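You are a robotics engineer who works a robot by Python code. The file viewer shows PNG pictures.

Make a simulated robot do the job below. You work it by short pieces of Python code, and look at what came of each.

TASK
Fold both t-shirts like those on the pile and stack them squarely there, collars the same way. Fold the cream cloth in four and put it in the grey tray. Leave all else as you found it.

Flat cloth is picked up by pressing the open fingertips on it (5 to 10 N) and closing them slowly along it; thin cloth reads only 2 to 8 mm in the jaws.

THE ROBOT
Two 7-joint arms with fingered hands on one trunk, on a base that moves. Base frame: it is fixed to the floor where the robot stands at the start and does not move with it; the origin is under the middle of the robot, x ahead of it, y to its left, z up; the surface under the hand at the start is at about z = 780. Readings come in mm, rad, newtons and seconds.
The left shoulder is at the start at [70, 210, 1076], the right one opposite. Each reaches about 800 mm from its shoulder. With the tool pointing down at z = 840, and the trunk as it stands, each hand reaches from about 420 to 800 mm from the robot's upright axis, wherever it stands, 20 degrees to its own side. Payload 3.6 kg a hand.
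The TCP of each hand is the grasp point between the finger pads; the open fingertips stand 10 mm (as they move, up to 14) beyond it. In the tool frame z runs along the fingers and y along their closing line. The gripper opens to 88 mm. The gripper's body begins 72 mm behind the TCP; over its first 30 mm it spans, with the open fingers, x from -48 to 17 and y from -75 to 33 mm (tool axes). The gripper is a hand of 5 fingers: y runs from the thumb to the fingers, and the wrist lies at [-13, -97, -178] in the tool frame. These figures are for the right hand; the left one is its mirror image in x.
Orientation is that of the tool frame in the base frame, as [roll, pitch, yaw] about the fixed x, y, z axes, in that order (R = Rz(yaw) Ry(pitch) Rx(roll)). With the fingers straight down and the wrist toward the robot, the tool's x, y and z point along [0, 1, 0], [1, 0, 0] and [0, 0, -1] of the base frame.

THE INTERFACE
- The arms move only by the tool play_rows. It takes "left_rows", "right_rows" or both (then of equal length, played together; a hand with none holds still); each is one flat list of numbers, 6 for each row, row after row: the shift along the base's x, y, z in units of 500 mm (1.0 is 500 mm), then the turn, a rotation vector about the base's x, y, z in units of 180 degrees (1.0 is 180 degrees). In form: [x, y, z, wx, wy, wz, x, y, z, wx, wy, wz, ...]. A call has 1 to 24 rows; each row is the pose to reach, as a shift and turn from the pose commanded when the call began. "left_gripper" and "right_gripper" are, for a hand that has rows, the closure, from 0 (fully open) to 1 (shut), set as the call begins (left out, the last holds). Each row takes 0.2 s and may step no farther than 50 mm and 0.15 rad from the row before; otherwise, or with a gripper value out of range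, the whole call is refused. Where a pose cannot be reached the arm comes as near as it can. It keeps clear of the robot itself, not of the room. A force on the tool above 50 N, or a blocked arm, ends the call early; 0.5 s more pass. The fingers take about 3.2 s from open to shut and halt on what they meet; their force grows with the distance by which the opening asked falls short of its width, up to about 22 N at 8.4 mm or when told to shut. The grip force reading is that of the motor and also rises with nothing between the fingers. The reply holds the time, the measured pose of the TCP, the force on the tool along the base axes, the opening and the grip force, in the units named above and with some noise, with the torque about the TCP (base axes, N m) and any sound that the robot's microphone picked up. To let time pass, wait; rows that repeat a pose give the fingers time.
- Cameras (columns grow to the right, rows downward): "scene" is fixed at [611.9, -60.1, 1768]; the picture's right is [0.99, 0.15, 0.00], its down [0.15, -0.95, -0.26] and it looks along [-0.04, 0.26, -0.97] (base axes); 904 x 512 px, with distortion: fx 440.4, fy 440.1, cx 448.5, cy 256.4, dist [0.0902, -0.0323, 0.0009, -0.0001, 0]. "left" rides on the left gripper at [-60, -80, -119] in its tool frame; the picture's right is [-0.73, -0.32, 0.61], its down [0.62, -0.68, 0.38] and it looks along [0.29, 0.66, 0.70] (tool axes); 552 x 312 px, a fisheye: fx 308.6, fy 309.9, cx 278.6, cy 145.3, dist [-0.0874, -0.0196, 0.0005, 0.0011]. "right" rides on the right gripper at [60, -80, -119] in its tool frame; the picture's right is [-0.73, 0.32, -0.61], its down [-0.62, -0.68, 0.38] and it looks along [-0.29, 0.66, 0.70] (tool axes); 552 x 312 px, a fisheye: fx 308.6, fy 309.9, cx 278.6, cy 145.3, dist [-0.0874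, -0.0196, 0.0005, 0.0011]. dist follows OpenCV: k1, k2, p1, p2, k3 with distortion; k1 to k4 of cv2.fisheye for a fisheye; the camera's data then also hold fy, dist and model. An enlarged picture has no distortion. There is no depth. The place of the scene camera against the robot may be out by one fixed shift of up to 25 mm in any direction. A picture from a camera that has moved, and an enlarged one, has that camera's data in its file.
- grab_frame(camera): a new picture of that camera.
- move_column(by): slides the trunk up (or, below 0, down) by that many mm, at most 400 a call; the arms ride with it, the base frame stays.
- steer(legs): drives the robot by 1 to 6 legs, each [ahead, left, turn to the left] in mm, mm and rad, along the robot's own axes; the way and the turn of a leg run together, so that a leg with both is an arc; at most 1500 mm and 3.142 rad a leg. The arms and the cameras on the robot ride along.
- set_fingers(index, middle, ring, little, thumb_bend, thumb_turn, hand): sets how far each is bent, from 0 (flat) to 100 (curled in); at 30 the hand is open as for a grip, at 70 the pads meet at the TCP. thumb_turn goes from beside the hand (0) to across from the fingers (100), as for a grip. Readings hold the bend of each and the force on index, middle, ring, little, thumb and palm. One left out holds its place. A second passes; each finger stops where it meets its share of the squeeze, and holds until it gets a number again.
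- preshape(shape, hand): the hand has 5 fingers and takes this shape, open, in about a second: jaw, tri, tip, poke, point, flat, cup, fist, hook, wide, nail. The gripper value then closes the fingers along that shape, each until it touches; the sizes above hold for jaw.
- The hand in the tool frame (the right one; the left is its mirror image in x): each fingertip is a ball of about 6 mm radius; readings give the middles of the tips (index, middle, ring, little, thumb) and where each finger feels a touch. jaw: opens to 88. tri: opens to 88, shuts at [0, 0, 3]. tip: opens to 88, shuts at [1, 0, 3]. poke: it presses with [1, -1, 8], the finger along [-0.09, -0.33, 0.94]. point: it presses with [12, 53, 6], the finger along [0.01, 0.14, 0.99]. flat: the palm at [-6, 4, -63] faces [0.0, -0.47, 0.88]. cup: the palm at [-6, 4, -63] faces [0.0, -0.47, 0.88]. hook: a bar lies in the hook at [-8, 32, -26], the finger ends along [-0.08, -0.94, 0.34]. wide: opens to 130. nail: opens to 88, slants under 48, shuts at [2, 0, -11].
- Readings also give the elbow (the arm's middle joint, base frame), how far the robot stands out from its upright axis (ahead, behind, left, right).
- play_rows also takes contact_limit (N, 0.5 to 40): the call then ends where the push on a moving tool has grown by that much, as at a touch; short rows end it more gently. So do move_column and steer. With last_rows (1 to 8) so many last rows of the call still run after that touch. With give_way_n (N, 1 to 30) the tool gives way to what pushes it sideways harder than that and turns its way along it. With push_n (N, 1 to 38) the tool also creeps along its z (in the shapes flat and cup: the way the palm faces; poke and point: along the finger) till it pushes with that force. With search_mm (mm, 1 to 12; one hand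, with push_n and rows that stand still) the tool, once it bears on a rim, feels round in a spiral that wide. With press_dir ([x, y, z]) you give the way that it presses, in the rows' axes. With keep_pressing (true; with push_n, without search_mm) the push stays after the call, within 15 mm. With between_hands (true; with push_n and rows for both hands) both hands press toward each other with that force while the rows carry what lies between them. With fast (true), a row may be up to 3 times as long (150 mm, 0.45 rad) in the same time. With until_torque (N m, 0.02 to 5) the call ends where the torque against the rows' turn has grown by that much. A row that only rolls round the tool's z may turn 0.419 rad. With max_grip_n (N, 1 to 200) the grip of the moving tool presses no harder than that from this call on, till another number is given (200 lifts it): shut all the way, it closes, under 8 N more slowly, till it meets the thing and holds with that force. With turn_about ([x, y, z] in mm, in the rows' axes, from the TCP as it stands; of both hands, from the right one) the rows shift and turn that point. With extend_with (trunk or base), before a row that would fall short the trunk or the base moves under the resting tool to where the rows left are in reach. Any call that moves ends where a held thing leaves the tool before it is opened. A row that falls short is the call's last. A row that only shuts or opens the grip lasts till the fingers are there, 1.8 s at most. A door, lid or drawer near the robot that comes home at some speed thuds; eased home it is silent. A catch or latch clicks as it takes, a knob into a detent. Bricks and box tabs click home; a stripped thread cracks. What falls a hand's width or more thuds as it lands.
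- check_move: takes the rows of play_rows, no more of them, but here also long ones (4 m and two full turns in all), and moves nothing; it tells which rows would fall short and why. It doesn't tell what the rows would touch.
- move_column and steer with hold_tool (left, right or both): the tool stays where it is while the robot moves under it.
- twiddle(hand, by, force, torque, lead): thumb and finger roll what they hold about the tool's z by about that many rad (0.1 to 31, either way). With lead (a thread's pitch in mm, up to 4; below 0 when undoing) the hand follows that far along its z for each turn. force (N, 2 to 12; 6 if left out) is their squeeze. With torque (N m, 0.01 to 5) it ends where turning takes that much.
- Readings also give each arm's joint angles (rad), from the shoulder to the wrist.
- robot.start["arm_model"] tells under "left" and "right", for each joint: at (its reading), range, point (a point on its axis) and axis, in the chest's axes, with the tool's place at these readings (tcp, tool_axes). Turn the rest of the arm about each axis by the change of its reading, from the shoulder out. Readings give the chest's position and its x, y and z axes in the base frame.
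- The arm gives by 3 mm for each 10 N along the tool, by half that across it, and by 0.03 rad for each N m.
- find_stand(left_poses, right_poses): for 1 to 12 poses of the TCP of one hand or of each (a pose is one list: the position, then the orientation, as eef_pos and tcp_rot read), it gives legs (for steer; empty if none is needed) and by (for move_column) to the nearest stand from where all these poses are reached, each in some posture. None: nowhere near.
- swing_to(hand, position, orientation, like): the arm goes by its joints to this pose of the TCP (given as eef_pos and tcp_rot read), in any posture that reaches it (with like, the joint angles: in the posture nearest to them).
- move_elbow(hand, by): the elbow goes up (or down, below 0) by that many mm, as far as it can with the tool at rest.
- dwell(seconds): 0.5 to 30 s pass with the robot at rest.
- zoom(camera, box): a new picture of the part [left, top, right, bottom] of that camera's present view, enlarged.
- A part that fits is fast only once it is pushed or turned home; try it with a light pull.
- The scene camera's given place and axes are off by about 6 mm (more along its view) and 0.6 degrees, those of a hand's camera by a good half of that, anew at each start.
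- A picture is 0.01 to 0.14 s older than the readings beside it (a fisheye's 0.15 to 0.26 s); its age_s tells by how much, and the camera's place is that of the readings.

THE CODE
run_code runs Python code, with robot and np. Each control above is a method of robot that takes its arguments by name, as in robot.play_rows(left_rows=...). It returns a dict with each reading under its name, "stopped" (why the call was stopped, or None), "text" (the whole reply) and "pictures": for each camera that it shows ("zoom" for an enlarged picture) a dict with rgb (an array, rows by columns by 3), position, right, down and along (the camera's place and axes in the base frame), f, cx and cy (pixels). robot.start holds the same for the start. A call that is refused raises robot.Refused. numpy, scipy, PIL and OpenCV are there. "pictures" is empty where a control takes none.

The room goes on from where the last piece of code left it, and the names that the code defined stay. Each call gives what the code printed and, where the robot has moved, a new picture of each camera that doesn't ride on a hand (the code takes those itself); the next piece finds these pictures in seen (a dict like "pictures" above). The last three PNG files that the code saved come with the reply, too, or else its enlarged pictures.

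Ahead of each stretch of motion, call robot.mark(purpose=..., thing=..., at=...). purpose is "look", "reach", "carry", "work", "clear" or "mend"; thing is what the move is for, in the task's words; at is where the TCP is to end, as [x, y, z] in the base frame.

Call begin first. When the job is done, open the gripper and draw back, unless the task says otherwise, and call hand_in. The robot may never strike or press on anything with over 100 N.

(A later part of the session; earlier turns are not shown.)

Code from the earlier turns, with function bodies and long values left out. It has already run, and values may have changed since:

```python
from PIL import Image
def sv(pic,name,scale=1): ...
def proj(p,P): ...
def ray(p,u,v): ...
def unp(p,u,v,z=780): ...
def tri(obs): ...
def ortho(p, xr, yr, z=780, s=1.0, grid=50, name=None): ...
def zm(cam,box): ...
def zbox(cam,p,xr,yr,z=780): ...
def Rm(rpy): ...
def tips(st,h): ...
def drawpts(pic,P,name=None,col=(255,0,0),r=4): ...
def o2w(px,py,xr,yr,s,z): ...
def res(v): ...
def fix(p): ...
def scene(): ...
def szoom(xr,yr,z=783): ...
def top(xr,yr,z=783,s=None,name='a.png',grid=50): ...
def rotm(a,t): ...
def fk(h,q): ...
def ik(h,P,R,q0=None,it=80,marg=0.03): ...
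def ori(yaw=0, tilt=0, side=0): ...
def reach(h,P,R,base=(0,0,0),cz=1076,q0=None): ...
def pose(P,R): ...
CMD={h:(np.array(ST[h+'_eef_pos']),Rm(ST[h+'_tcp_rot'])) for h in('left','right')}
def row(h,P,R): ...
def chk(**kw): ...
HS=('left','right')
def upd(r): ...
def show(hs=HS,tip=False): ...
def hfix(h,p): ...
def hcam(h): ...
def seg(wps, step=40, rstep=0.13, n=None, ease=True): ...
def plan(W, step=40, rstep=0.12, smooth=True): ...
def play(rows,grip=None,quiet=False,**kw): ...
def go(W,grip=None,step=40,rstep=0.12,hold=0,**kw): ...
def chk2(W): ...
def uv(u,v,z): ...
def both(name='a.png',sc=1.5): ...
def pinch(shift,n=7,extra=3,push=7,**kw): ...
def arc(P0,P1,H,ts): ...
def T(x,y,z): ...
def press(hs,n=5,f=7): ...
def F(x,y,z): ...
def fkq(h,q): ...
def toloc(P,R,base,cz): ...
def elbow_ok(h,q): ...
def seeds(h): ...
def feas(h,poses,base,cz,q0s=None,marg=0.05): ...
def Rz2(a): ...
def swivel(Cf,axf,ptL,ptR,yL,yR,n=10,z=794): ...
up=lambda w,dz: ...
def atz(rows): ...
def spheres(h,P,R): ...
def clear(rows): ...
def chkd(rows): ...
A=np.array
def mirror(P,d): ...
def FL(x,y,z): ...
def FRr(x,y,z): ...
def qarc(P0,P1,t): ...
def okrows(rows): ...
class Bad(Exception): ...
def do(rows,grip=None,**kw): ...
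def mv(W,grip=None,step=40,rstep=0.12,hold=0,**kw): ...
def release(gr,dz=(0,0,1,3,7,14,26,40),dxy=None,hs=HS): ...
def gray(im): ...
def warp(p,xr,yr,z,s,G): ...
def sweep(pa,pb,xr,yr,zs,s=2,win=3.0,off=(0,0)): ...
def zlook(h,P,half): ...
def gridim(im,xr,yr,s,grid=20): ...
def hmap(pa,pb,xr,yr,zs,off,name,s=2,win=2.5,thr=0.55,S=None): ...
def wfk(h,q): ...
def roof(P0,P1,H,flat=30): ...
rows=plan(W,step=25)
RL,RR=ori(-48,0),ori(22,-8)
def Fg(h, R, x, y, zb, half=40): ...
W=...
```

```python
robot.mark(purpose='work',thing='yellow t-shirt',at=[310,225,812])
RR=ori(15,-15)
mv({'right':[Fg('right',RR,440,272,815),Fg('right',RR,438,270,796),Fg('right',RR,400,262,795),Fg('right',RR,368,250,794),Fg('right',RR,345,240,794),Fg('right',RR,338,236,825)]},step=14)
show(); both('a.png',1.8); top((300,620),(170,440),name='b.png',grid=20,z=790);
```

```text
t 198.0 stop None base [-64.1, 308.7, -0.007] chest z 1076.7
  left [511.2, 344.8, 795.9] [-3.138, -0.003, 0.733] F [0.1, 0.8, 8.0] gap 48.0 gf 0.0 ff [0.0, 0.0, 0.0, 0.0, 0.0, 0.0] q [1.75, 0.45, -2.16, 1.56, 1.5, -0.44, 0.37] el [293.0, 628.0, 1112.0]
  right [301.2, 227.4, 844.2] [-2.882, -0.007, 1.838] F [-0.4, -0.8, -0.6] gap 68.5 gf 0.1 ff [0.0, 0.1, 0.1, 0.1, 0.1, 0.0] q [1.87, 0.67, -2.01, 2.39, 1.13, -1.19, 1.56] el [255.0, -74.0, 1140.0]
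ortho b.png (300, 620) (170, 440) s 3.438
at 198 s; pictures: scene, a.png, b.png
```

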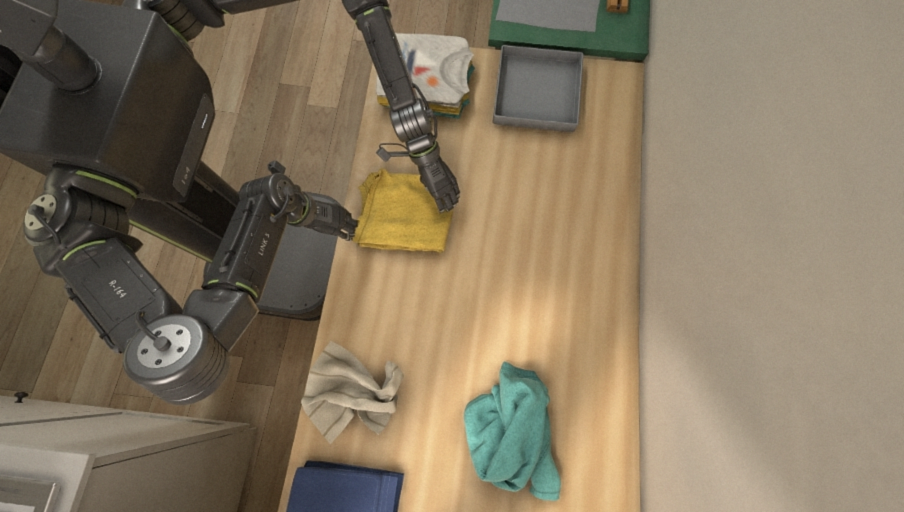

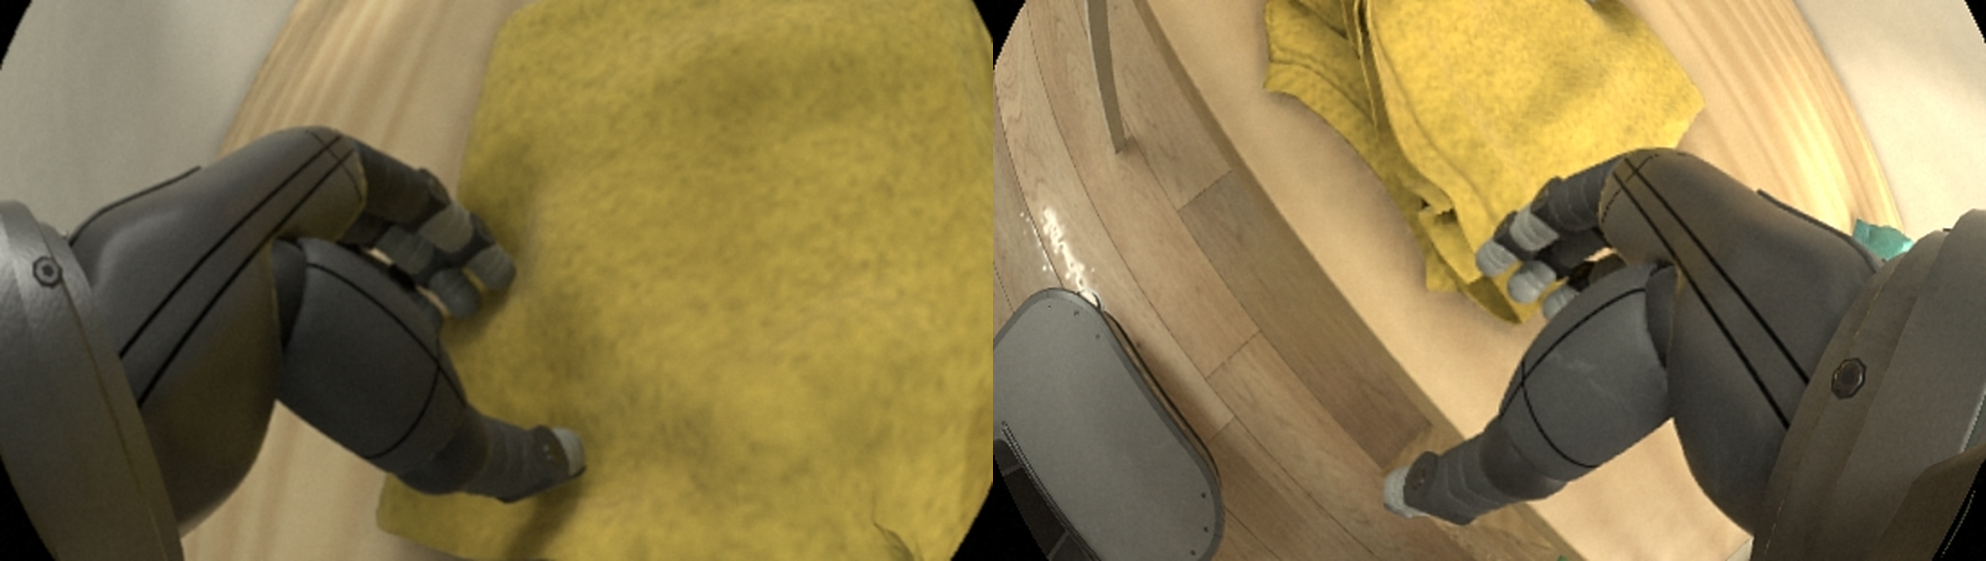

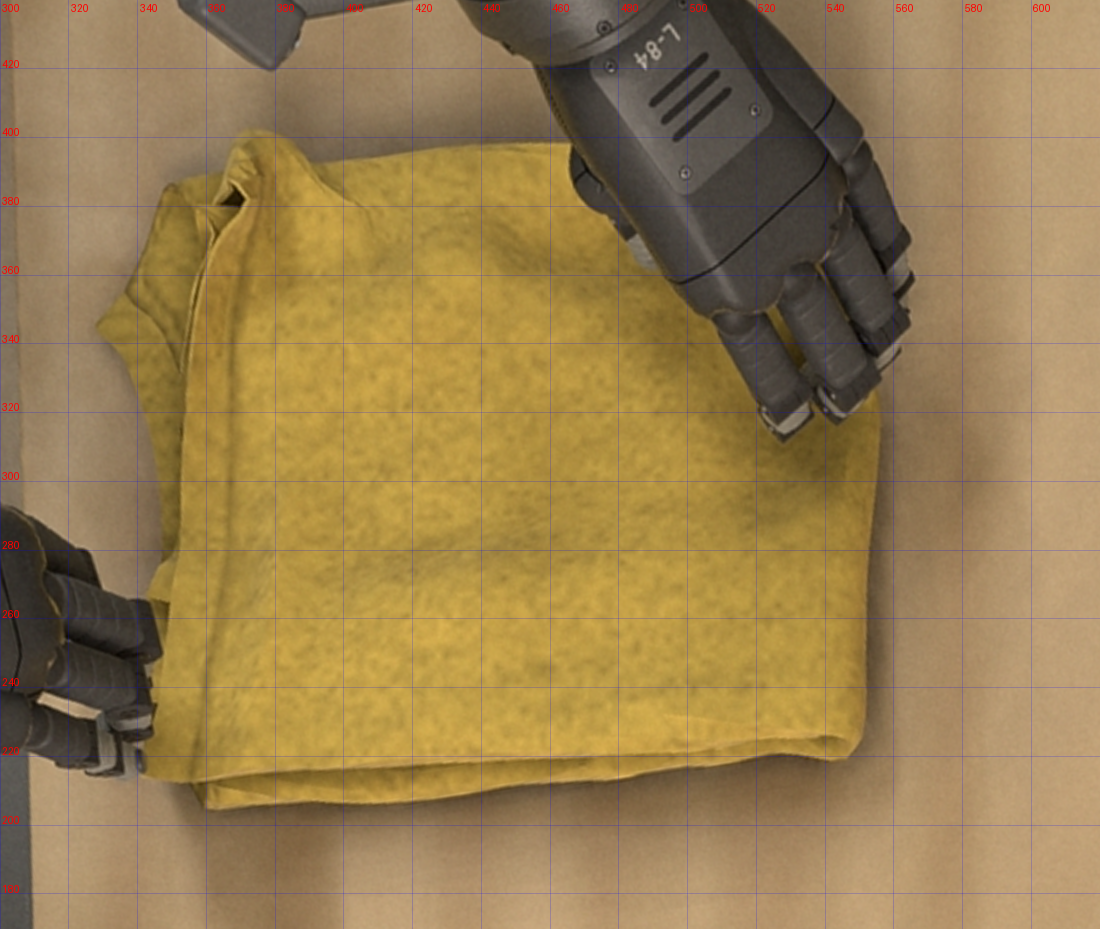

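```python
robot.mark(purpose='work',thing='yellow t-shirt',at=[543,241,794])
RLs,RR=ori(-12,-15),ori(12,-7)
pl=CMD['left'][0].copy(); Rl=CMD['left'][1]
W={'left':[(pl+[0,0,18],Rl),(A([490,385,855.]),ori(-38,-4)),Fg('left',RLs,425,385,840),Fg('left',RLs,412,378,825),Fg('left',RLs,410,376,815)],
   'right':[(A([330,215,858.]),ori(15,-12)),(A([440,200,860.]),RR),(A([535,232,850.]),RR),(A([543,241,822.]),RR),(A([543,241,796.]),RR)]}
mv(W,grip={'left':0.22,'right':0.58},step=28)
play({'right':[CMD['right']]*4},push_n=5,keep_pressing=True,quiet=True); show(tip=True)
mv({'left':[Fg('left',RLs,408,374,795),Fg('left',RLs,375,374,794),Fg('left',RLs,345,372,793),Fg('left',RLs,340,372,825)]},step=14)
show(); both('a.png',1.8); top((300,620),(170,440),name='b.png',grid=20,z=790);
```

```text
t 202.2 stop None base [-64.1, 308.7, -0.007] chest z 1076.8
  left [371.7, 382.4, 832.0] [-2.883, 0.005, 1.359] F [-0.7, -0.5, 0.7] gap 69.5 gf 0.0 ff [0.0, 0.1, 0.0, 0.0, 0.1, 0.0] q [1.96, 0.56, -2.18, 2.14, 1.22, -0.99, 1.48] el [267.0, 658.0, 1167.0]
    tips [[407.2, 369.4, 817.9], [411.8, 382.9, 818.1], [414.8, 396.5, 822.3], [420.3, 406.8, 832.9], [332.5, 391.2, 839.6]]
  right [543.2, 241.3, 794.1] [-3.014, 0.005, 1.781] F [0.0, -0.4, 3.4] gap 37.4 gf 0.1 ff [1.1, 0.0, 0.0, 0.0, 0.0, 0.0] q [1.66, 0.39, -2.0, 1.44, 1.22, -0.87, 1.04] el [300.0, 2.0, 1090.0]
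    tips [[565.4, 250.5, 787.9], [568.5, 237.6, 787.6], [572.8, 223.3, 790.3], [578.0, 212.4, 800.6], [518.3, 235.9, 794.8]]
t 204.6 stop None base [-64.1, 308.7, -0.007] chest z 1076.9
  left [302.8, 377.8, 844.4] [-2.88, -0.002, 1.366] F [-0.5, -0.4, 0.0] gap 69.3 gf 0.1 ff [0.0, 0.0, 0.0, 0.0, 0.0, 0.1] q [2.01, 0.56, -2.15, 2.38, 1.17, -1.1, 1.71] el [262.0, 658.0, 1178.0]
  right [543.2, 241.2, 793.8] [-3.014, 0.005, 1.781] F [-0.7, 0.1, 4.7] gap 37.8 gf 0.1 ff [0.8, 0.6, 0.1, 0.0, 0.0, 0.0] q [1.65, 0.4, -2.0, 1.44, 1.22, -0.87, 1.04] el [300.0, 1.0, 1089.0]
ortho b.png (300, 620) (170, 440) s 3.438
at 205 s; pictures: scene, a.png, b.png
```

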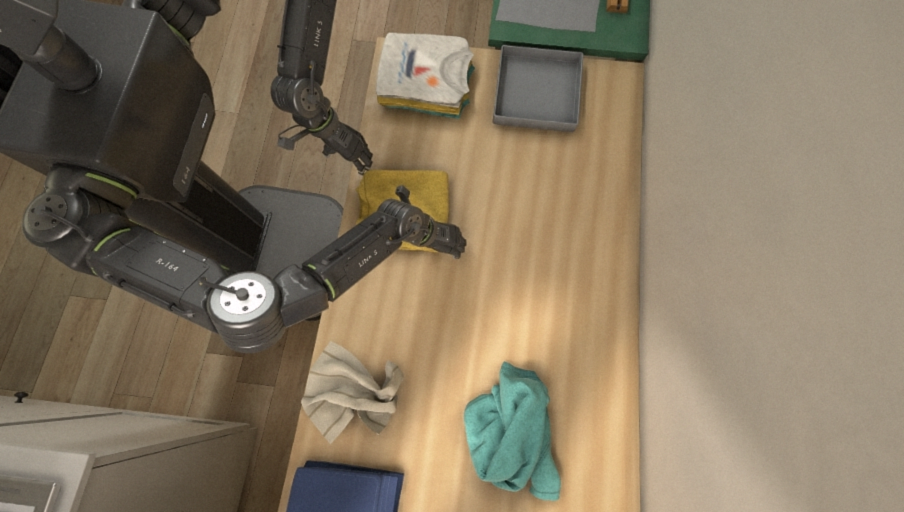

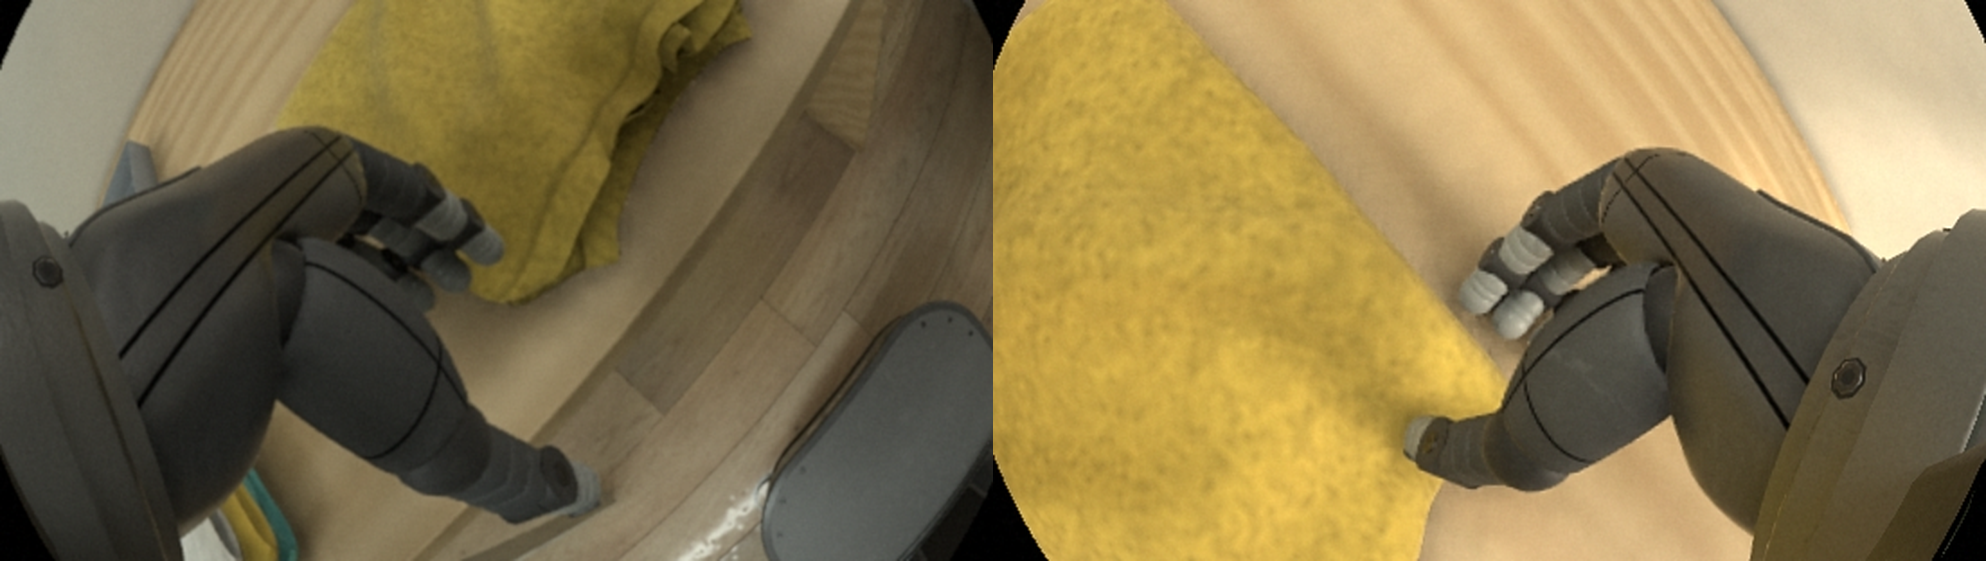

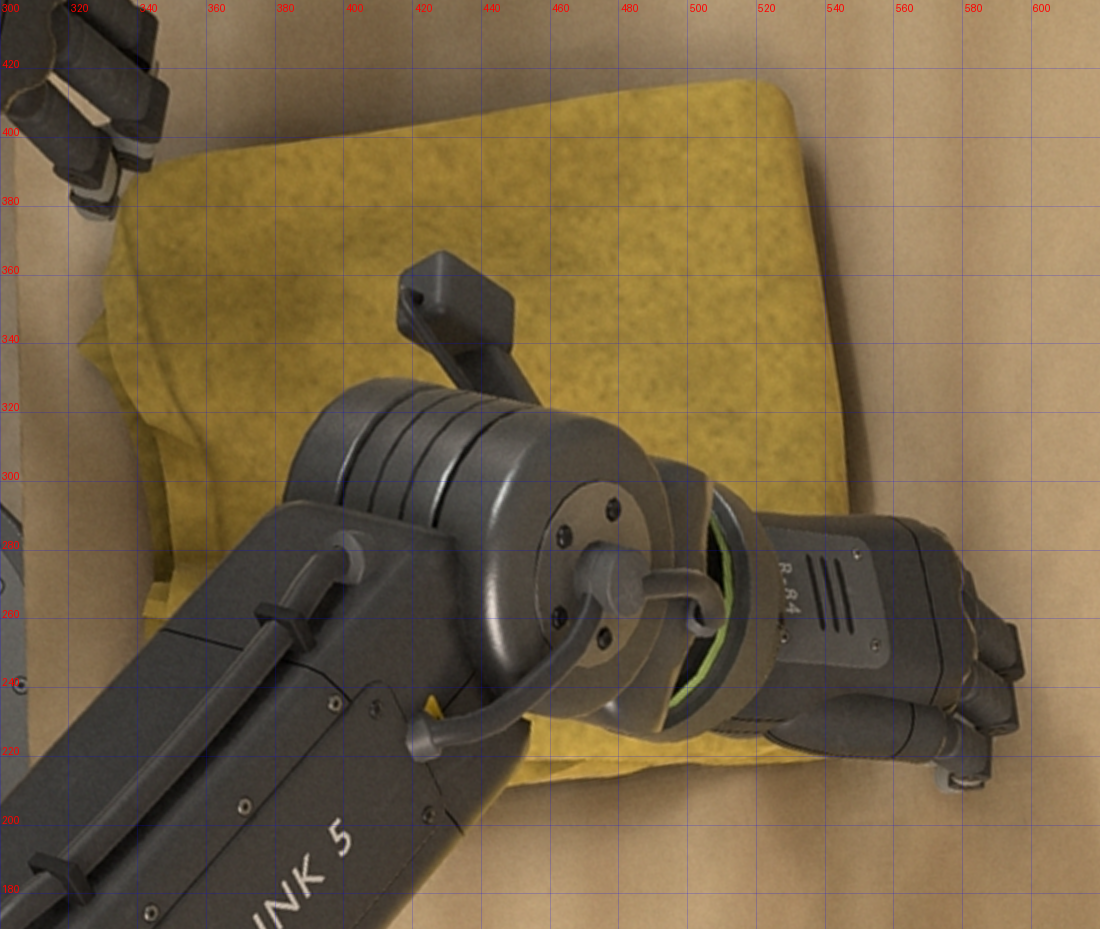

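```python
robot.mark(purpose='reach',thing='yellow t-shirt',at=[526,383,794])
RL=ori(-7,-7)
mv({'left':[(A([340,392,858.]),ori(-12,-12)),(A([470,400,852.]),RL),(A([524,386,828.]),RL),(A([526,383,796.]),RL)]},grip={'left':0.58},step=30)
press(HS,4,6); show(tip=True); both('a.png')
robot.mark(purpose='carry',thing='yellow t-shirt',at=[510,385,794])
pinch({h:-16*CMD[h][1][:,1]*[1,1,0] for h in HS},n=5,extra=4,push=6); show(tip=True); both('b.png',1.8); top((300,620),(170,440),name='c.png',grid=20,z=790);
```

```text
t 208.4 stop None base [-64.1, 308.7, -0.007] chest z 1076.6
  left [525.9, 383.0, 794.0] [-3.014, 0.002, 1.445] F [-0.2, 0.1, 3.2] gap 38.7 gf 0.1 ff [0.0, 0.1, 0.0, 0.0, 0.1, 0.0] q [1.78, 0.4, -2.18, 1.56, 1.23, -0.81, 1.27] el [298.0, 612.0, 1122.0]
    tips [[549.7, 375.1, 788.0], [550.8, 389.7, 787.7], [553.0, 403.0, 789.8], [558.1, 414.3, 800.2], [501.0, 385.7, 795.3]]
  right [542.9, 241.5, 794.1] [-3.018, 0.005, 1.781] F [0.6, -0.7, 7.1] gap 36.8 gf 0.1 ff [4.6, 0.0, 0.0, 0.0, 0.1, 0.0] q [1.65, 0.4, -2.0, 1.44, 1.21, -0.87, 1.05] el [300.0, 1.0, 1089.0]
    tips [[564.2, 251.4, 787.2], [568.2, 237.8, 787.7], [572.5, 223.5, 790.4], [577.7, 212.6, 800.7], [518.5, 236.6, 795.3]]
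t 210.8 stop None base [-64.1, 308.7, -0.007] chest z 1076.6
  left [509.7, 383.7, 795.2] [-3.016, 0.003, 1.446] F [0.6, -1.6, 6.4] gap 0.0 gf 21.1 ff [0.0, 0.0, 0.0, 0.0, 0.1, 0.0] q [1.8, 0.42, -2.18, 1.64, 1.18, -0.83, 1.33] el [294.0, 620.0, 1125.0]
    tips [[513.5, 378.6, 790.6], [512.6, 393.8, 791.1], [511.5, 407.0, 794.4], [515.5, 418.9, 804.9], [497.4, 384.5, 794.4]]
  right [527.6, 237.8, 795.7] [-3.018, 0.003, 1.779] F [1.3, -0.4, 6.7] gap 0.0 gf 21.8 ff [0.1, 0.0, 0.0, 0.0, 0.0, 0.0] q [1.66, 0.44, -2.0, 1.53, 1.18, -0.89, 1.1] el [296.0, -10.0, 1092.0]
    tips [[531.2, 243.8, 790.4], [533.5, 232.6, 790.4], [531.1, 215.0, 794.8], [536.3, 202.7, 805.0], [516.6, 235.6, 794.5]]
ortho c.png (300, 620) (170, 440) s 3.438
at 213 s; pictures: scene, a.png, b.png, c.png
```

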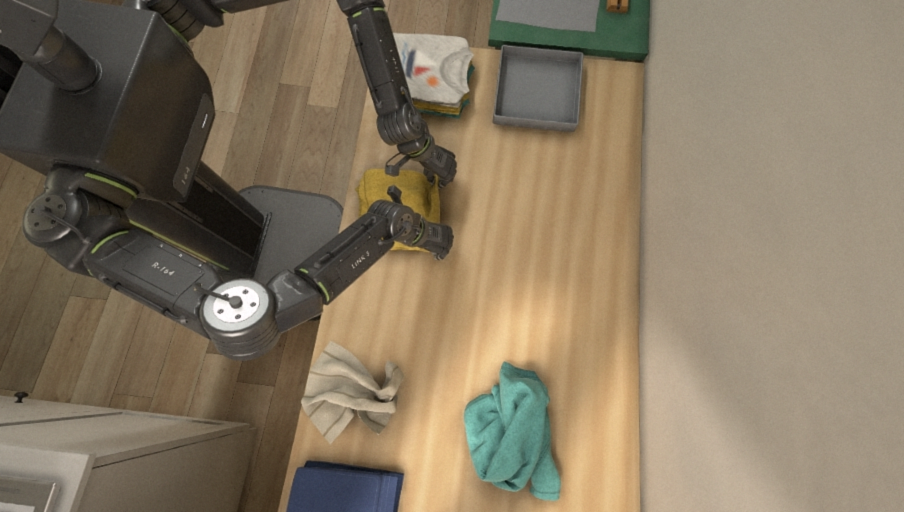

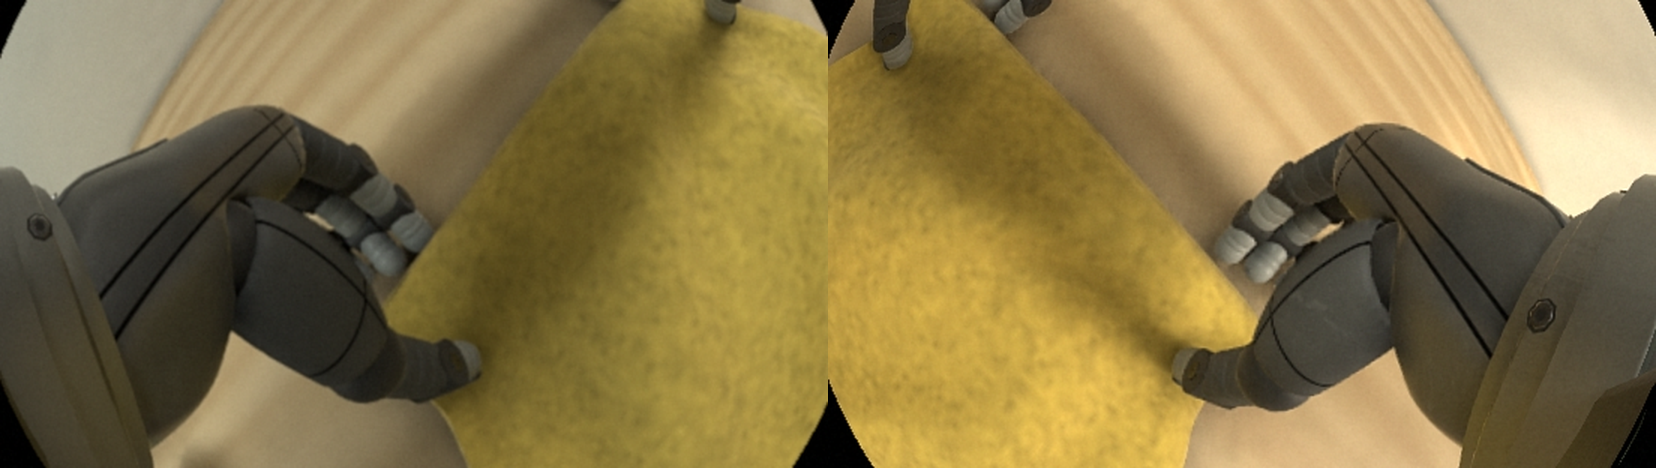

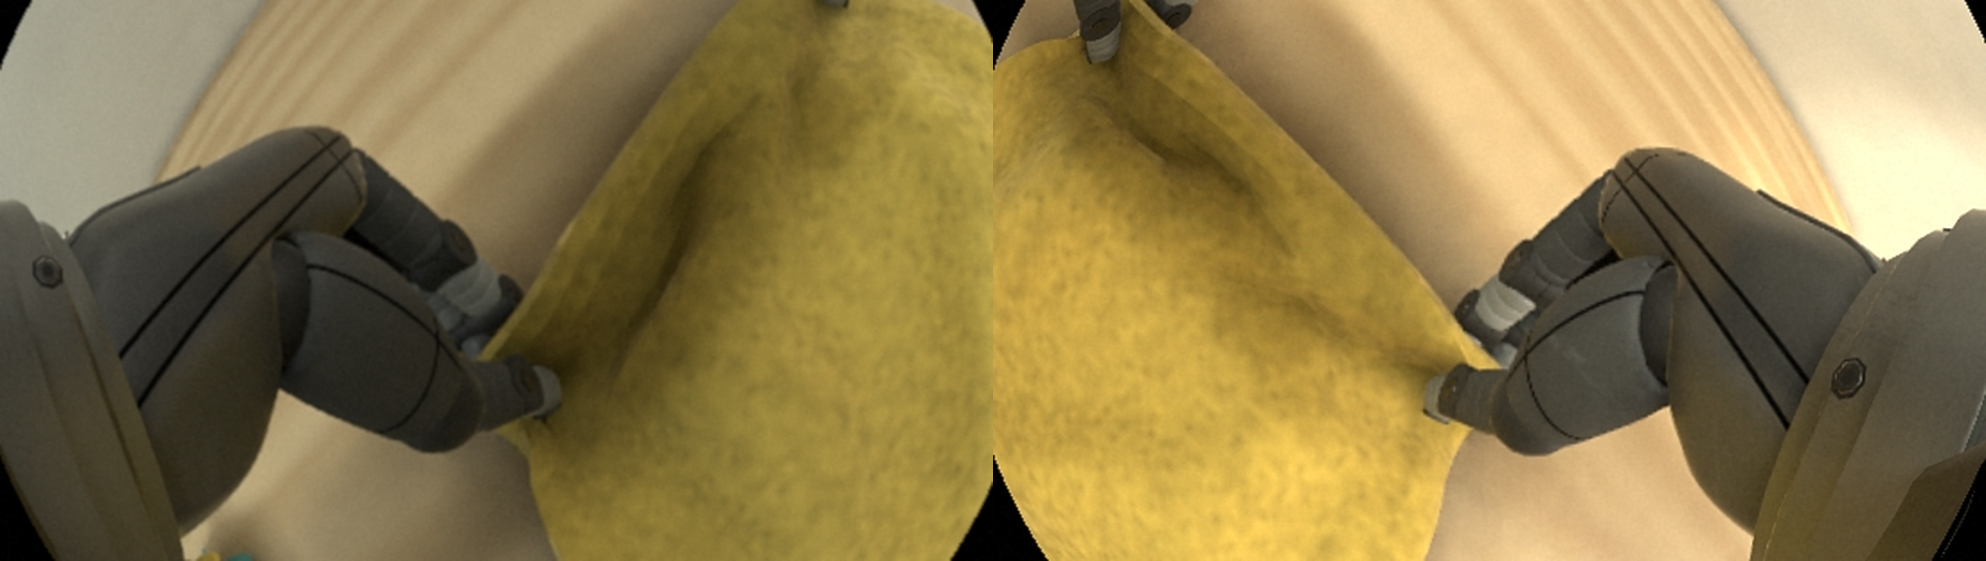

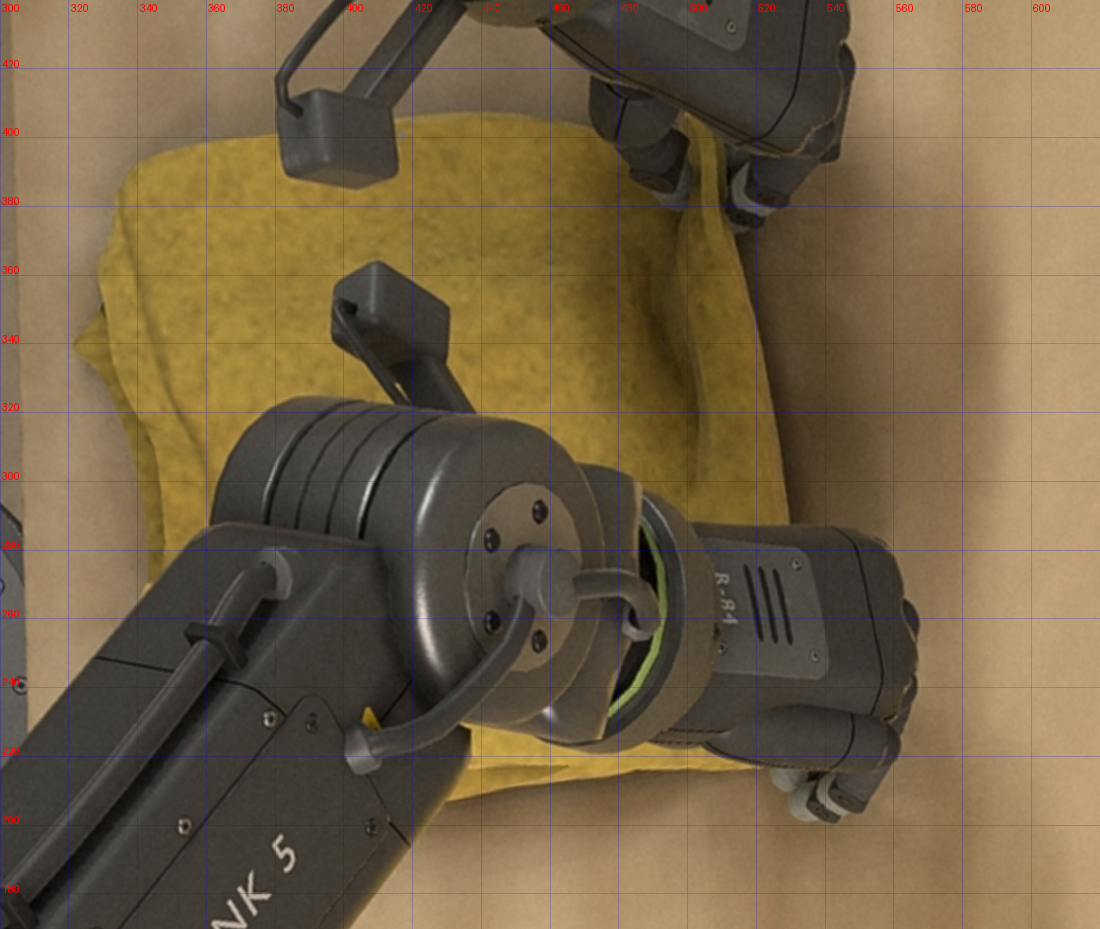

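```python
robot.mark(purpose='carry',thing='yellow t-shirt',at=[560,740,1035])
def pair(c,ang,half,tilt,toe=10):
    n=A([-np.sin(np.radians(ang)),np.cos(np.radians(ang)),0]); c=A(c,float)
    return {'left':(c+n*half,ori(ang-toe,tilt)),'right':(c-n*half,ori(ang+toe,tilt))}
def pw(lst): return {h:[d[h] for d in lst] for h in HS}
c0=(CMD['left'][0]+CMD['right'][0])/2; half=np.linalg.norm(CMD['left'][0]-CMD['right'][0])/2; print(c0,half)
mv(pw([pair(c0+[-3,0,25],6,half,-7),pair(c0+[-10,0,110],4,half,-3),pair(c0+[0,0,190],2,half,5),pair([530,311,1040],2,half,12)]),step=22)
show(); both('a.png',1.8); sv(zlook('left',[540,311,930],150),'b.png',1.6); top((380,700),(200,620),name='c.png',grid=20,z=900);
```

```text
[518.65 310.75 795.45] 73.49739791312342
t 216.2 stop None base [-64.1, 308.7, -0.007] chest z 1075.9
  left [527.8, 385.7, 1037.0] [2.93, 0.0, 1.431] F [-0.6, -1.3, -0.9] gap 0.0 gf 22.3 ff [0.0, 0.0, 0.0, 0.0, 0.1, 0.0] q [2.22, 0.56, -2.02, 1.8, 1.25, -0.98, 1.26] el [234.0, 658.0, 1230.0]
  right [532.5, 237.6, 1037.1] [2.939, 0.003, 1.783] F [-0.3, 0.5, 0.2] gap 0.0 gf 22.0 ff [0.0, 0.1, 0.1, 0.0, 0.1, 0.0] q [2.06, 0.58, -1.84, 1.76, 1.23, -1.04, 1.13] el [249.0, -50.0, 1198.0]
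ortho c.png (380, 700) (200, 620) s 2.381
at 217 s; pictures: scene, a.png, b.png, c.png
```

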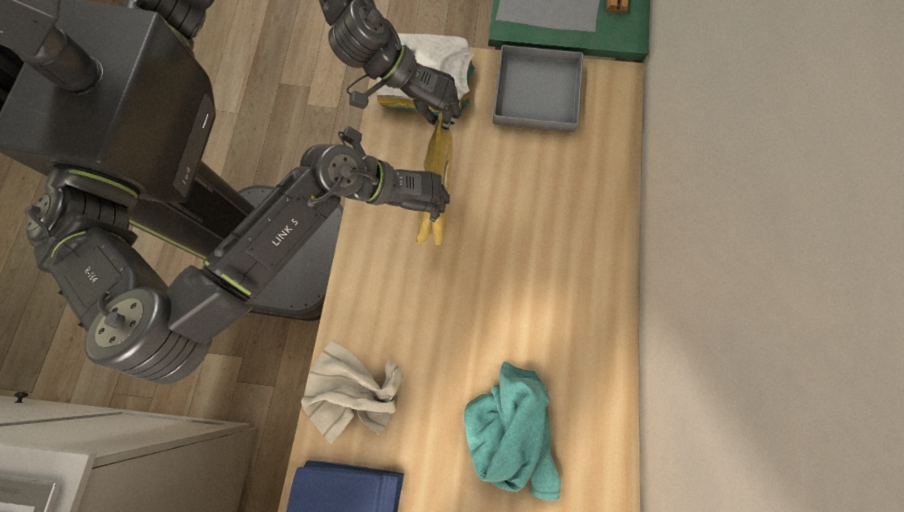

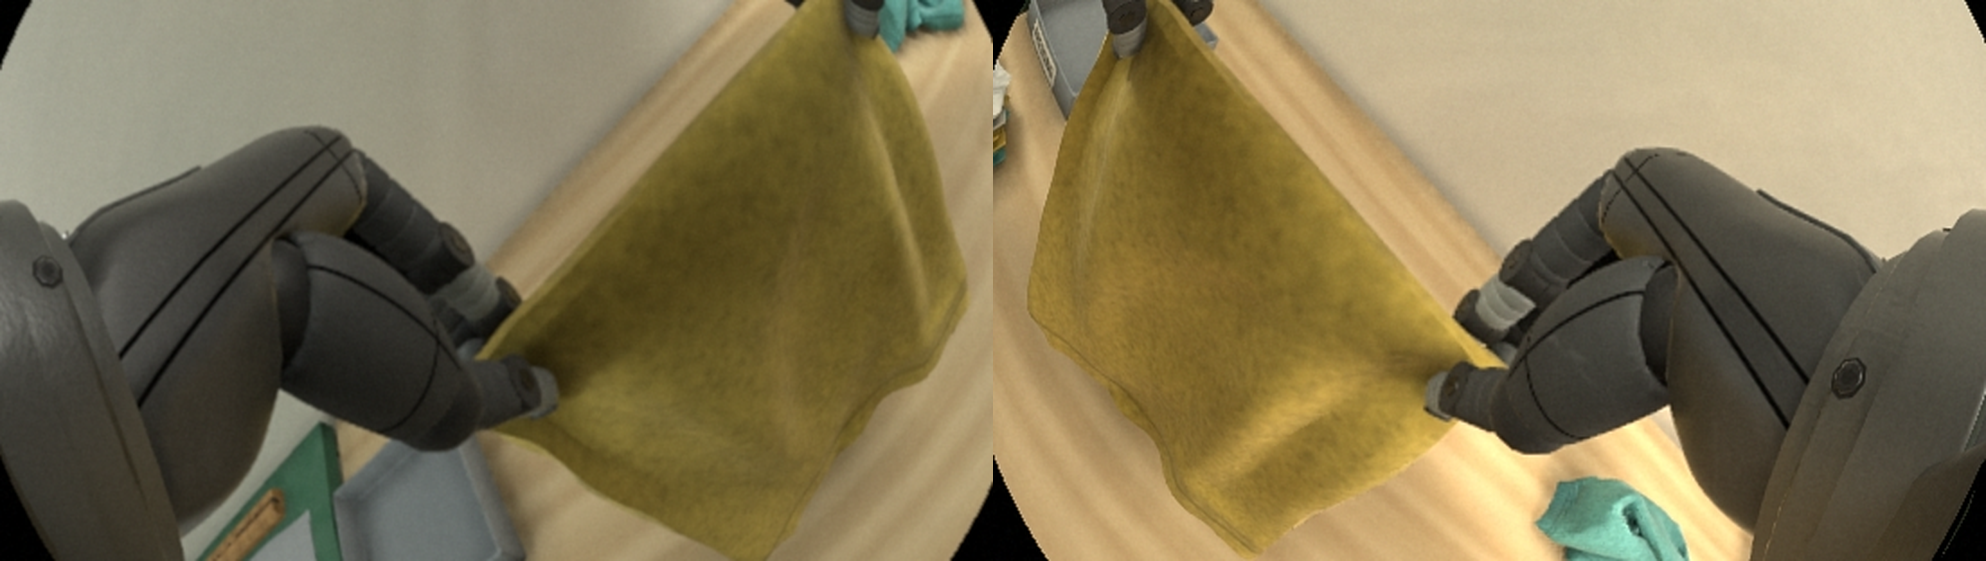

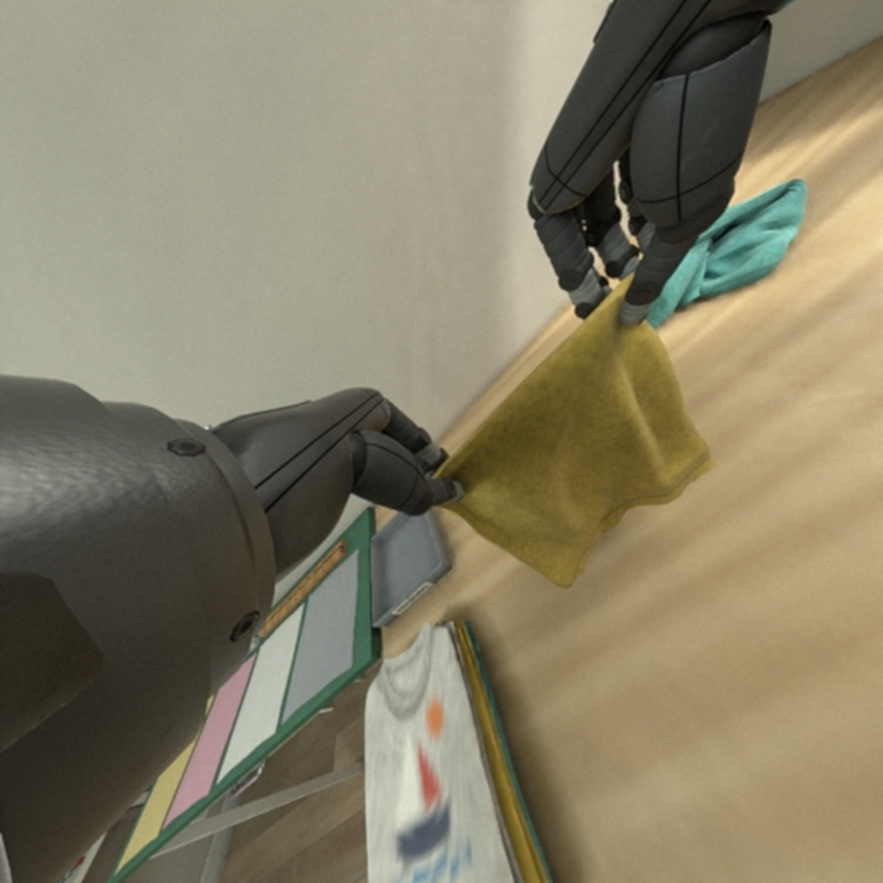

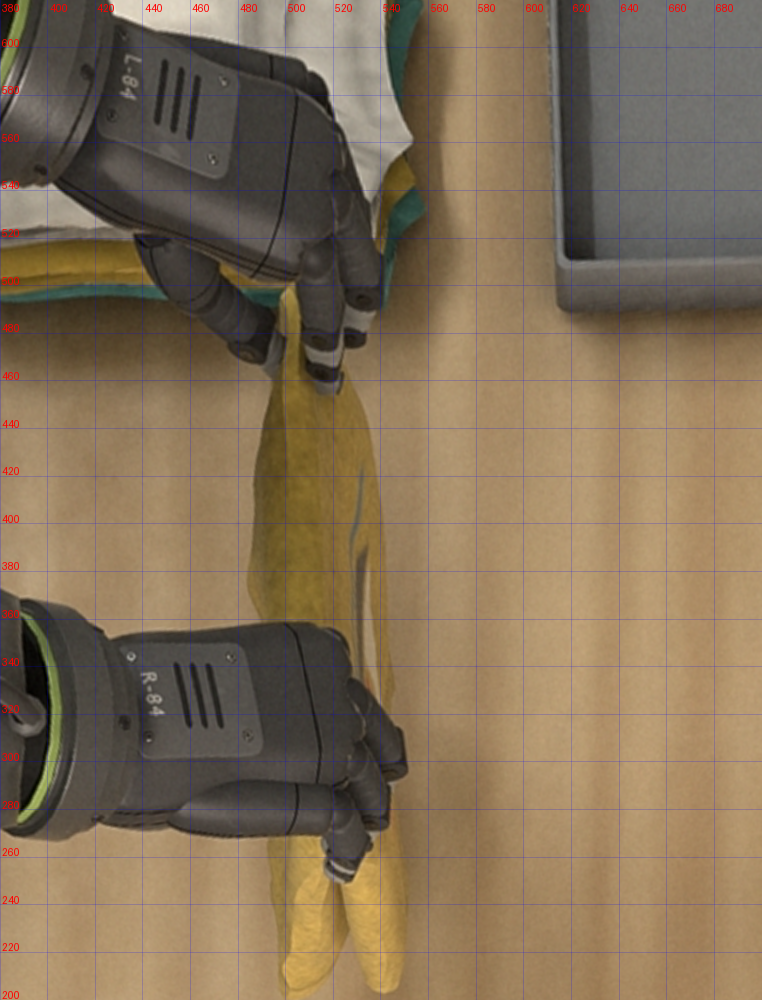

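```python
mv(pw([pair([600,311,1050],2,half,14)]),step=25)
r=upd(robot.steer(legs=[[-34,357,0.007]])); show()
upd(robot.dwell(seconds=0.8)); both('a.png',1.8)
zl=zlook('left',[480,668,850],140); zr=zlook('right',[480,668,850],140)
a=ortho(zl,(300,620),(540,800),825,2.4,20); b=ortho(zr,(300,620),(540,800),825,2.4,20)
Wm=Image.new('RGB',(1536,624)); Wm.paste(a,(0,0)); Wm.paste(b,(768,0)); Wm.save('b.png')
sv(zm('scene',[380,0,560,130]),'c.png')
```

```text
t 222.0 stop None base [-102.0, 662.6, 0.015] chest z 1076.7
  left [559.5, 754.1, 1049.8] [2.895, -0.002, 1.452] F [-0.3, -1.4, -0.7] gap 0.0 gf 21.7 ff [0.0, 0.0, 0.0, 0.1, 0.0, 0.0] q [2.13, 0.46, -2.01, 1.5, 1.31, -0.9, 1.09] el [217.0, 991.0, 1219.0]
  right [567.1, 607.2, 1051.0] [2.89, -0.003, 1.793] F [-0.2, 0.9, 0.3] gap 0.0 gf 22.0 ff [0.0, 0.1, 0.0, 0.0, 0.0, 0.0] q [1.99, 0.48, -1.8, 1.45, 1.25, -0.95, 0.95] el [239.0, 343.0, 1187.0]
at 230 s; pictures: scene, a.png, b.png, c.png
```

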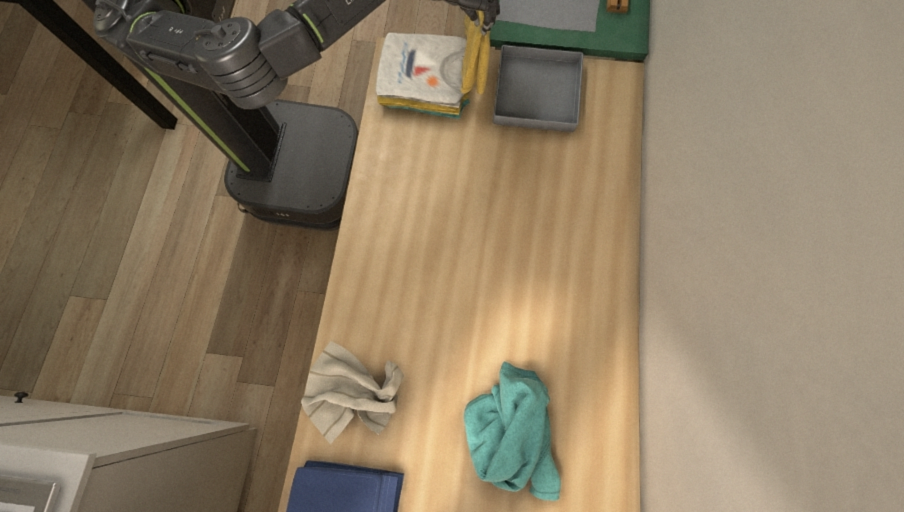

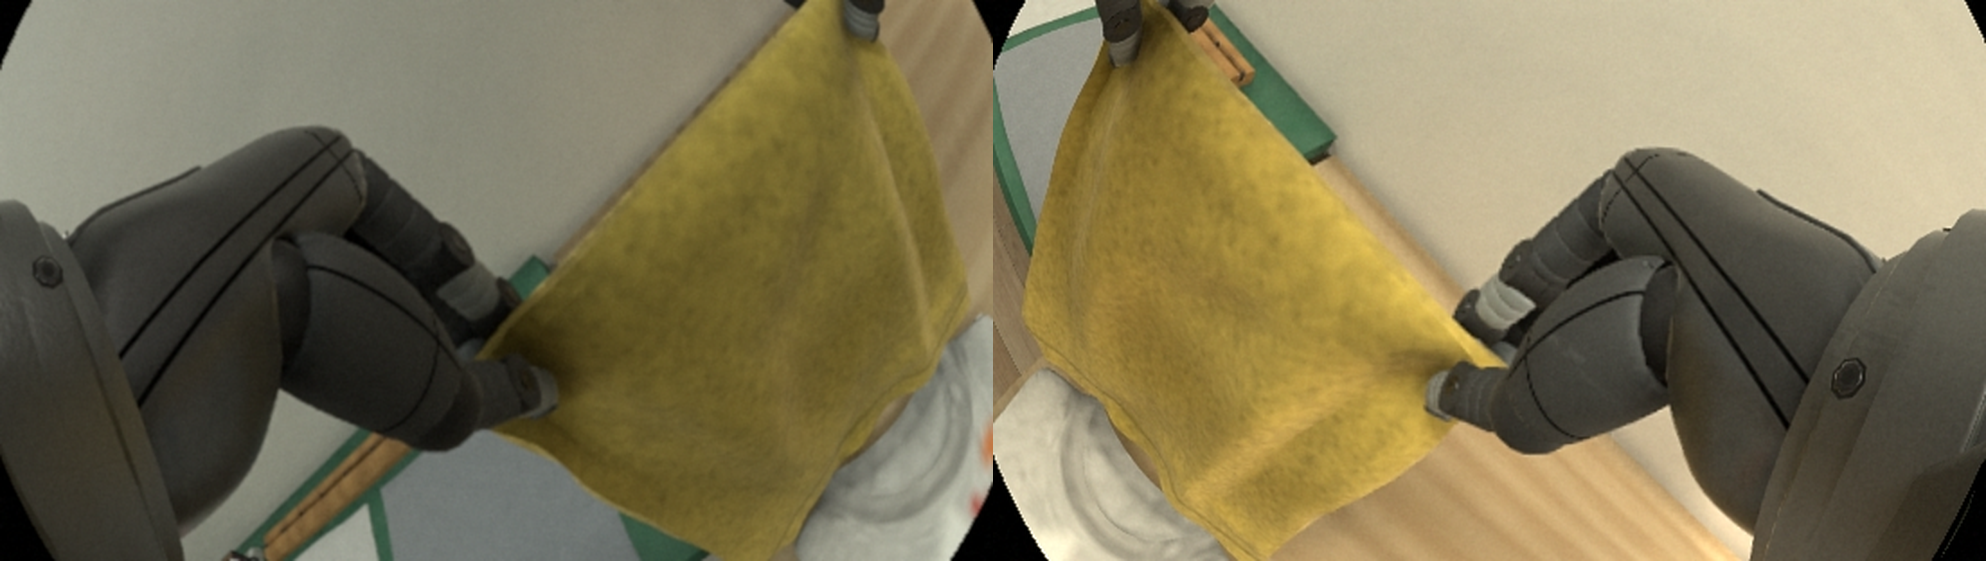

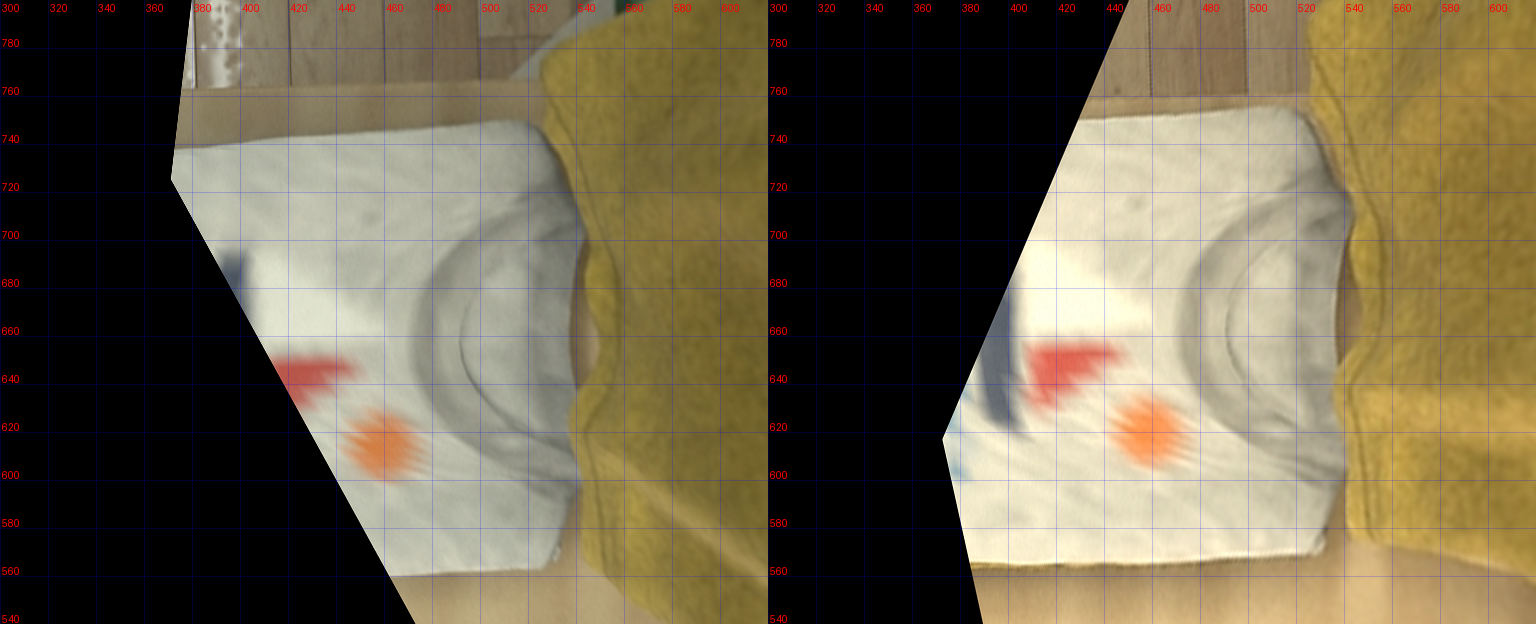

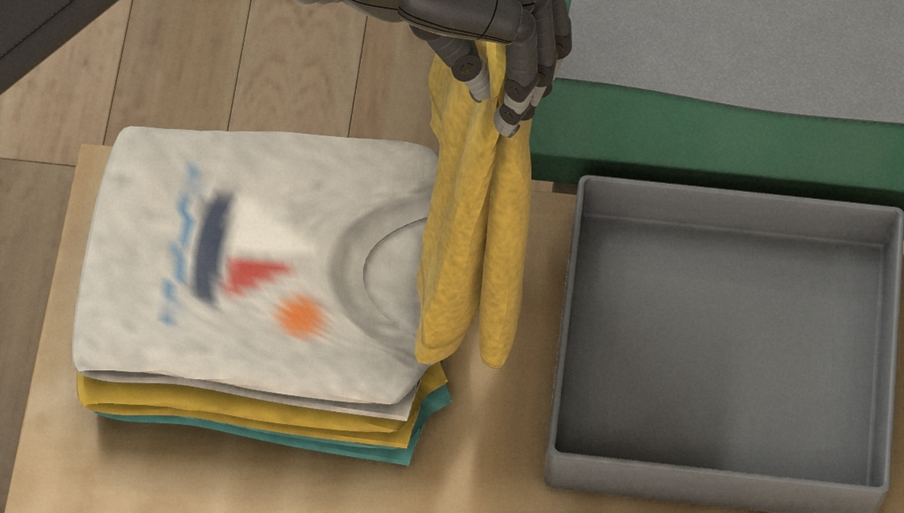

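```python
robot.mark(purpose='carry',thing='yellow t-shirt',at=[355,726,858])
mv(pw([pair([580,663,1040],2,half,14),pair([574,662,1020],2,half,16),pair([550,661,1005],2,half,20),pair([515,660,985],2,half,24)]),step=12)
show(); both('a.png',1.8); sv(zm('scene',[380,0,560,130]),'c.png')
```

```text
t 233.7 stop None base [-102.0, 662.6, 0.015] chest z 1076.0
  left [512.1, 733.1, 985.3] [2.728, -0.002, 1.432] F [0.6, -0.9, -0.7] gap 0.0 gf 21.7 ff [0.0, 0.1, 0.1, 0.1, 0.0, 0.0] q [2.05, 0.54, -2.05, 1.88, 0.75, -0.96, 1.62] el [218.0, 1015.0, 1193.0]
  right [518.0, 586.4, 984.8] [2.726, 0.003, 1.777] F [0.0, 1.2, 0.1] gap 0.0 gf 22.2 ff [0.1, 0.0, 0.0, 0.1, 0.0, 0.0] q [1.89, 0.69, -1.86, 1.9, 0.72, -0.97, 1.4] el [221.0, 287.0, 1149.0]
at 237 s; pictures: scene, a.png, c.png
```

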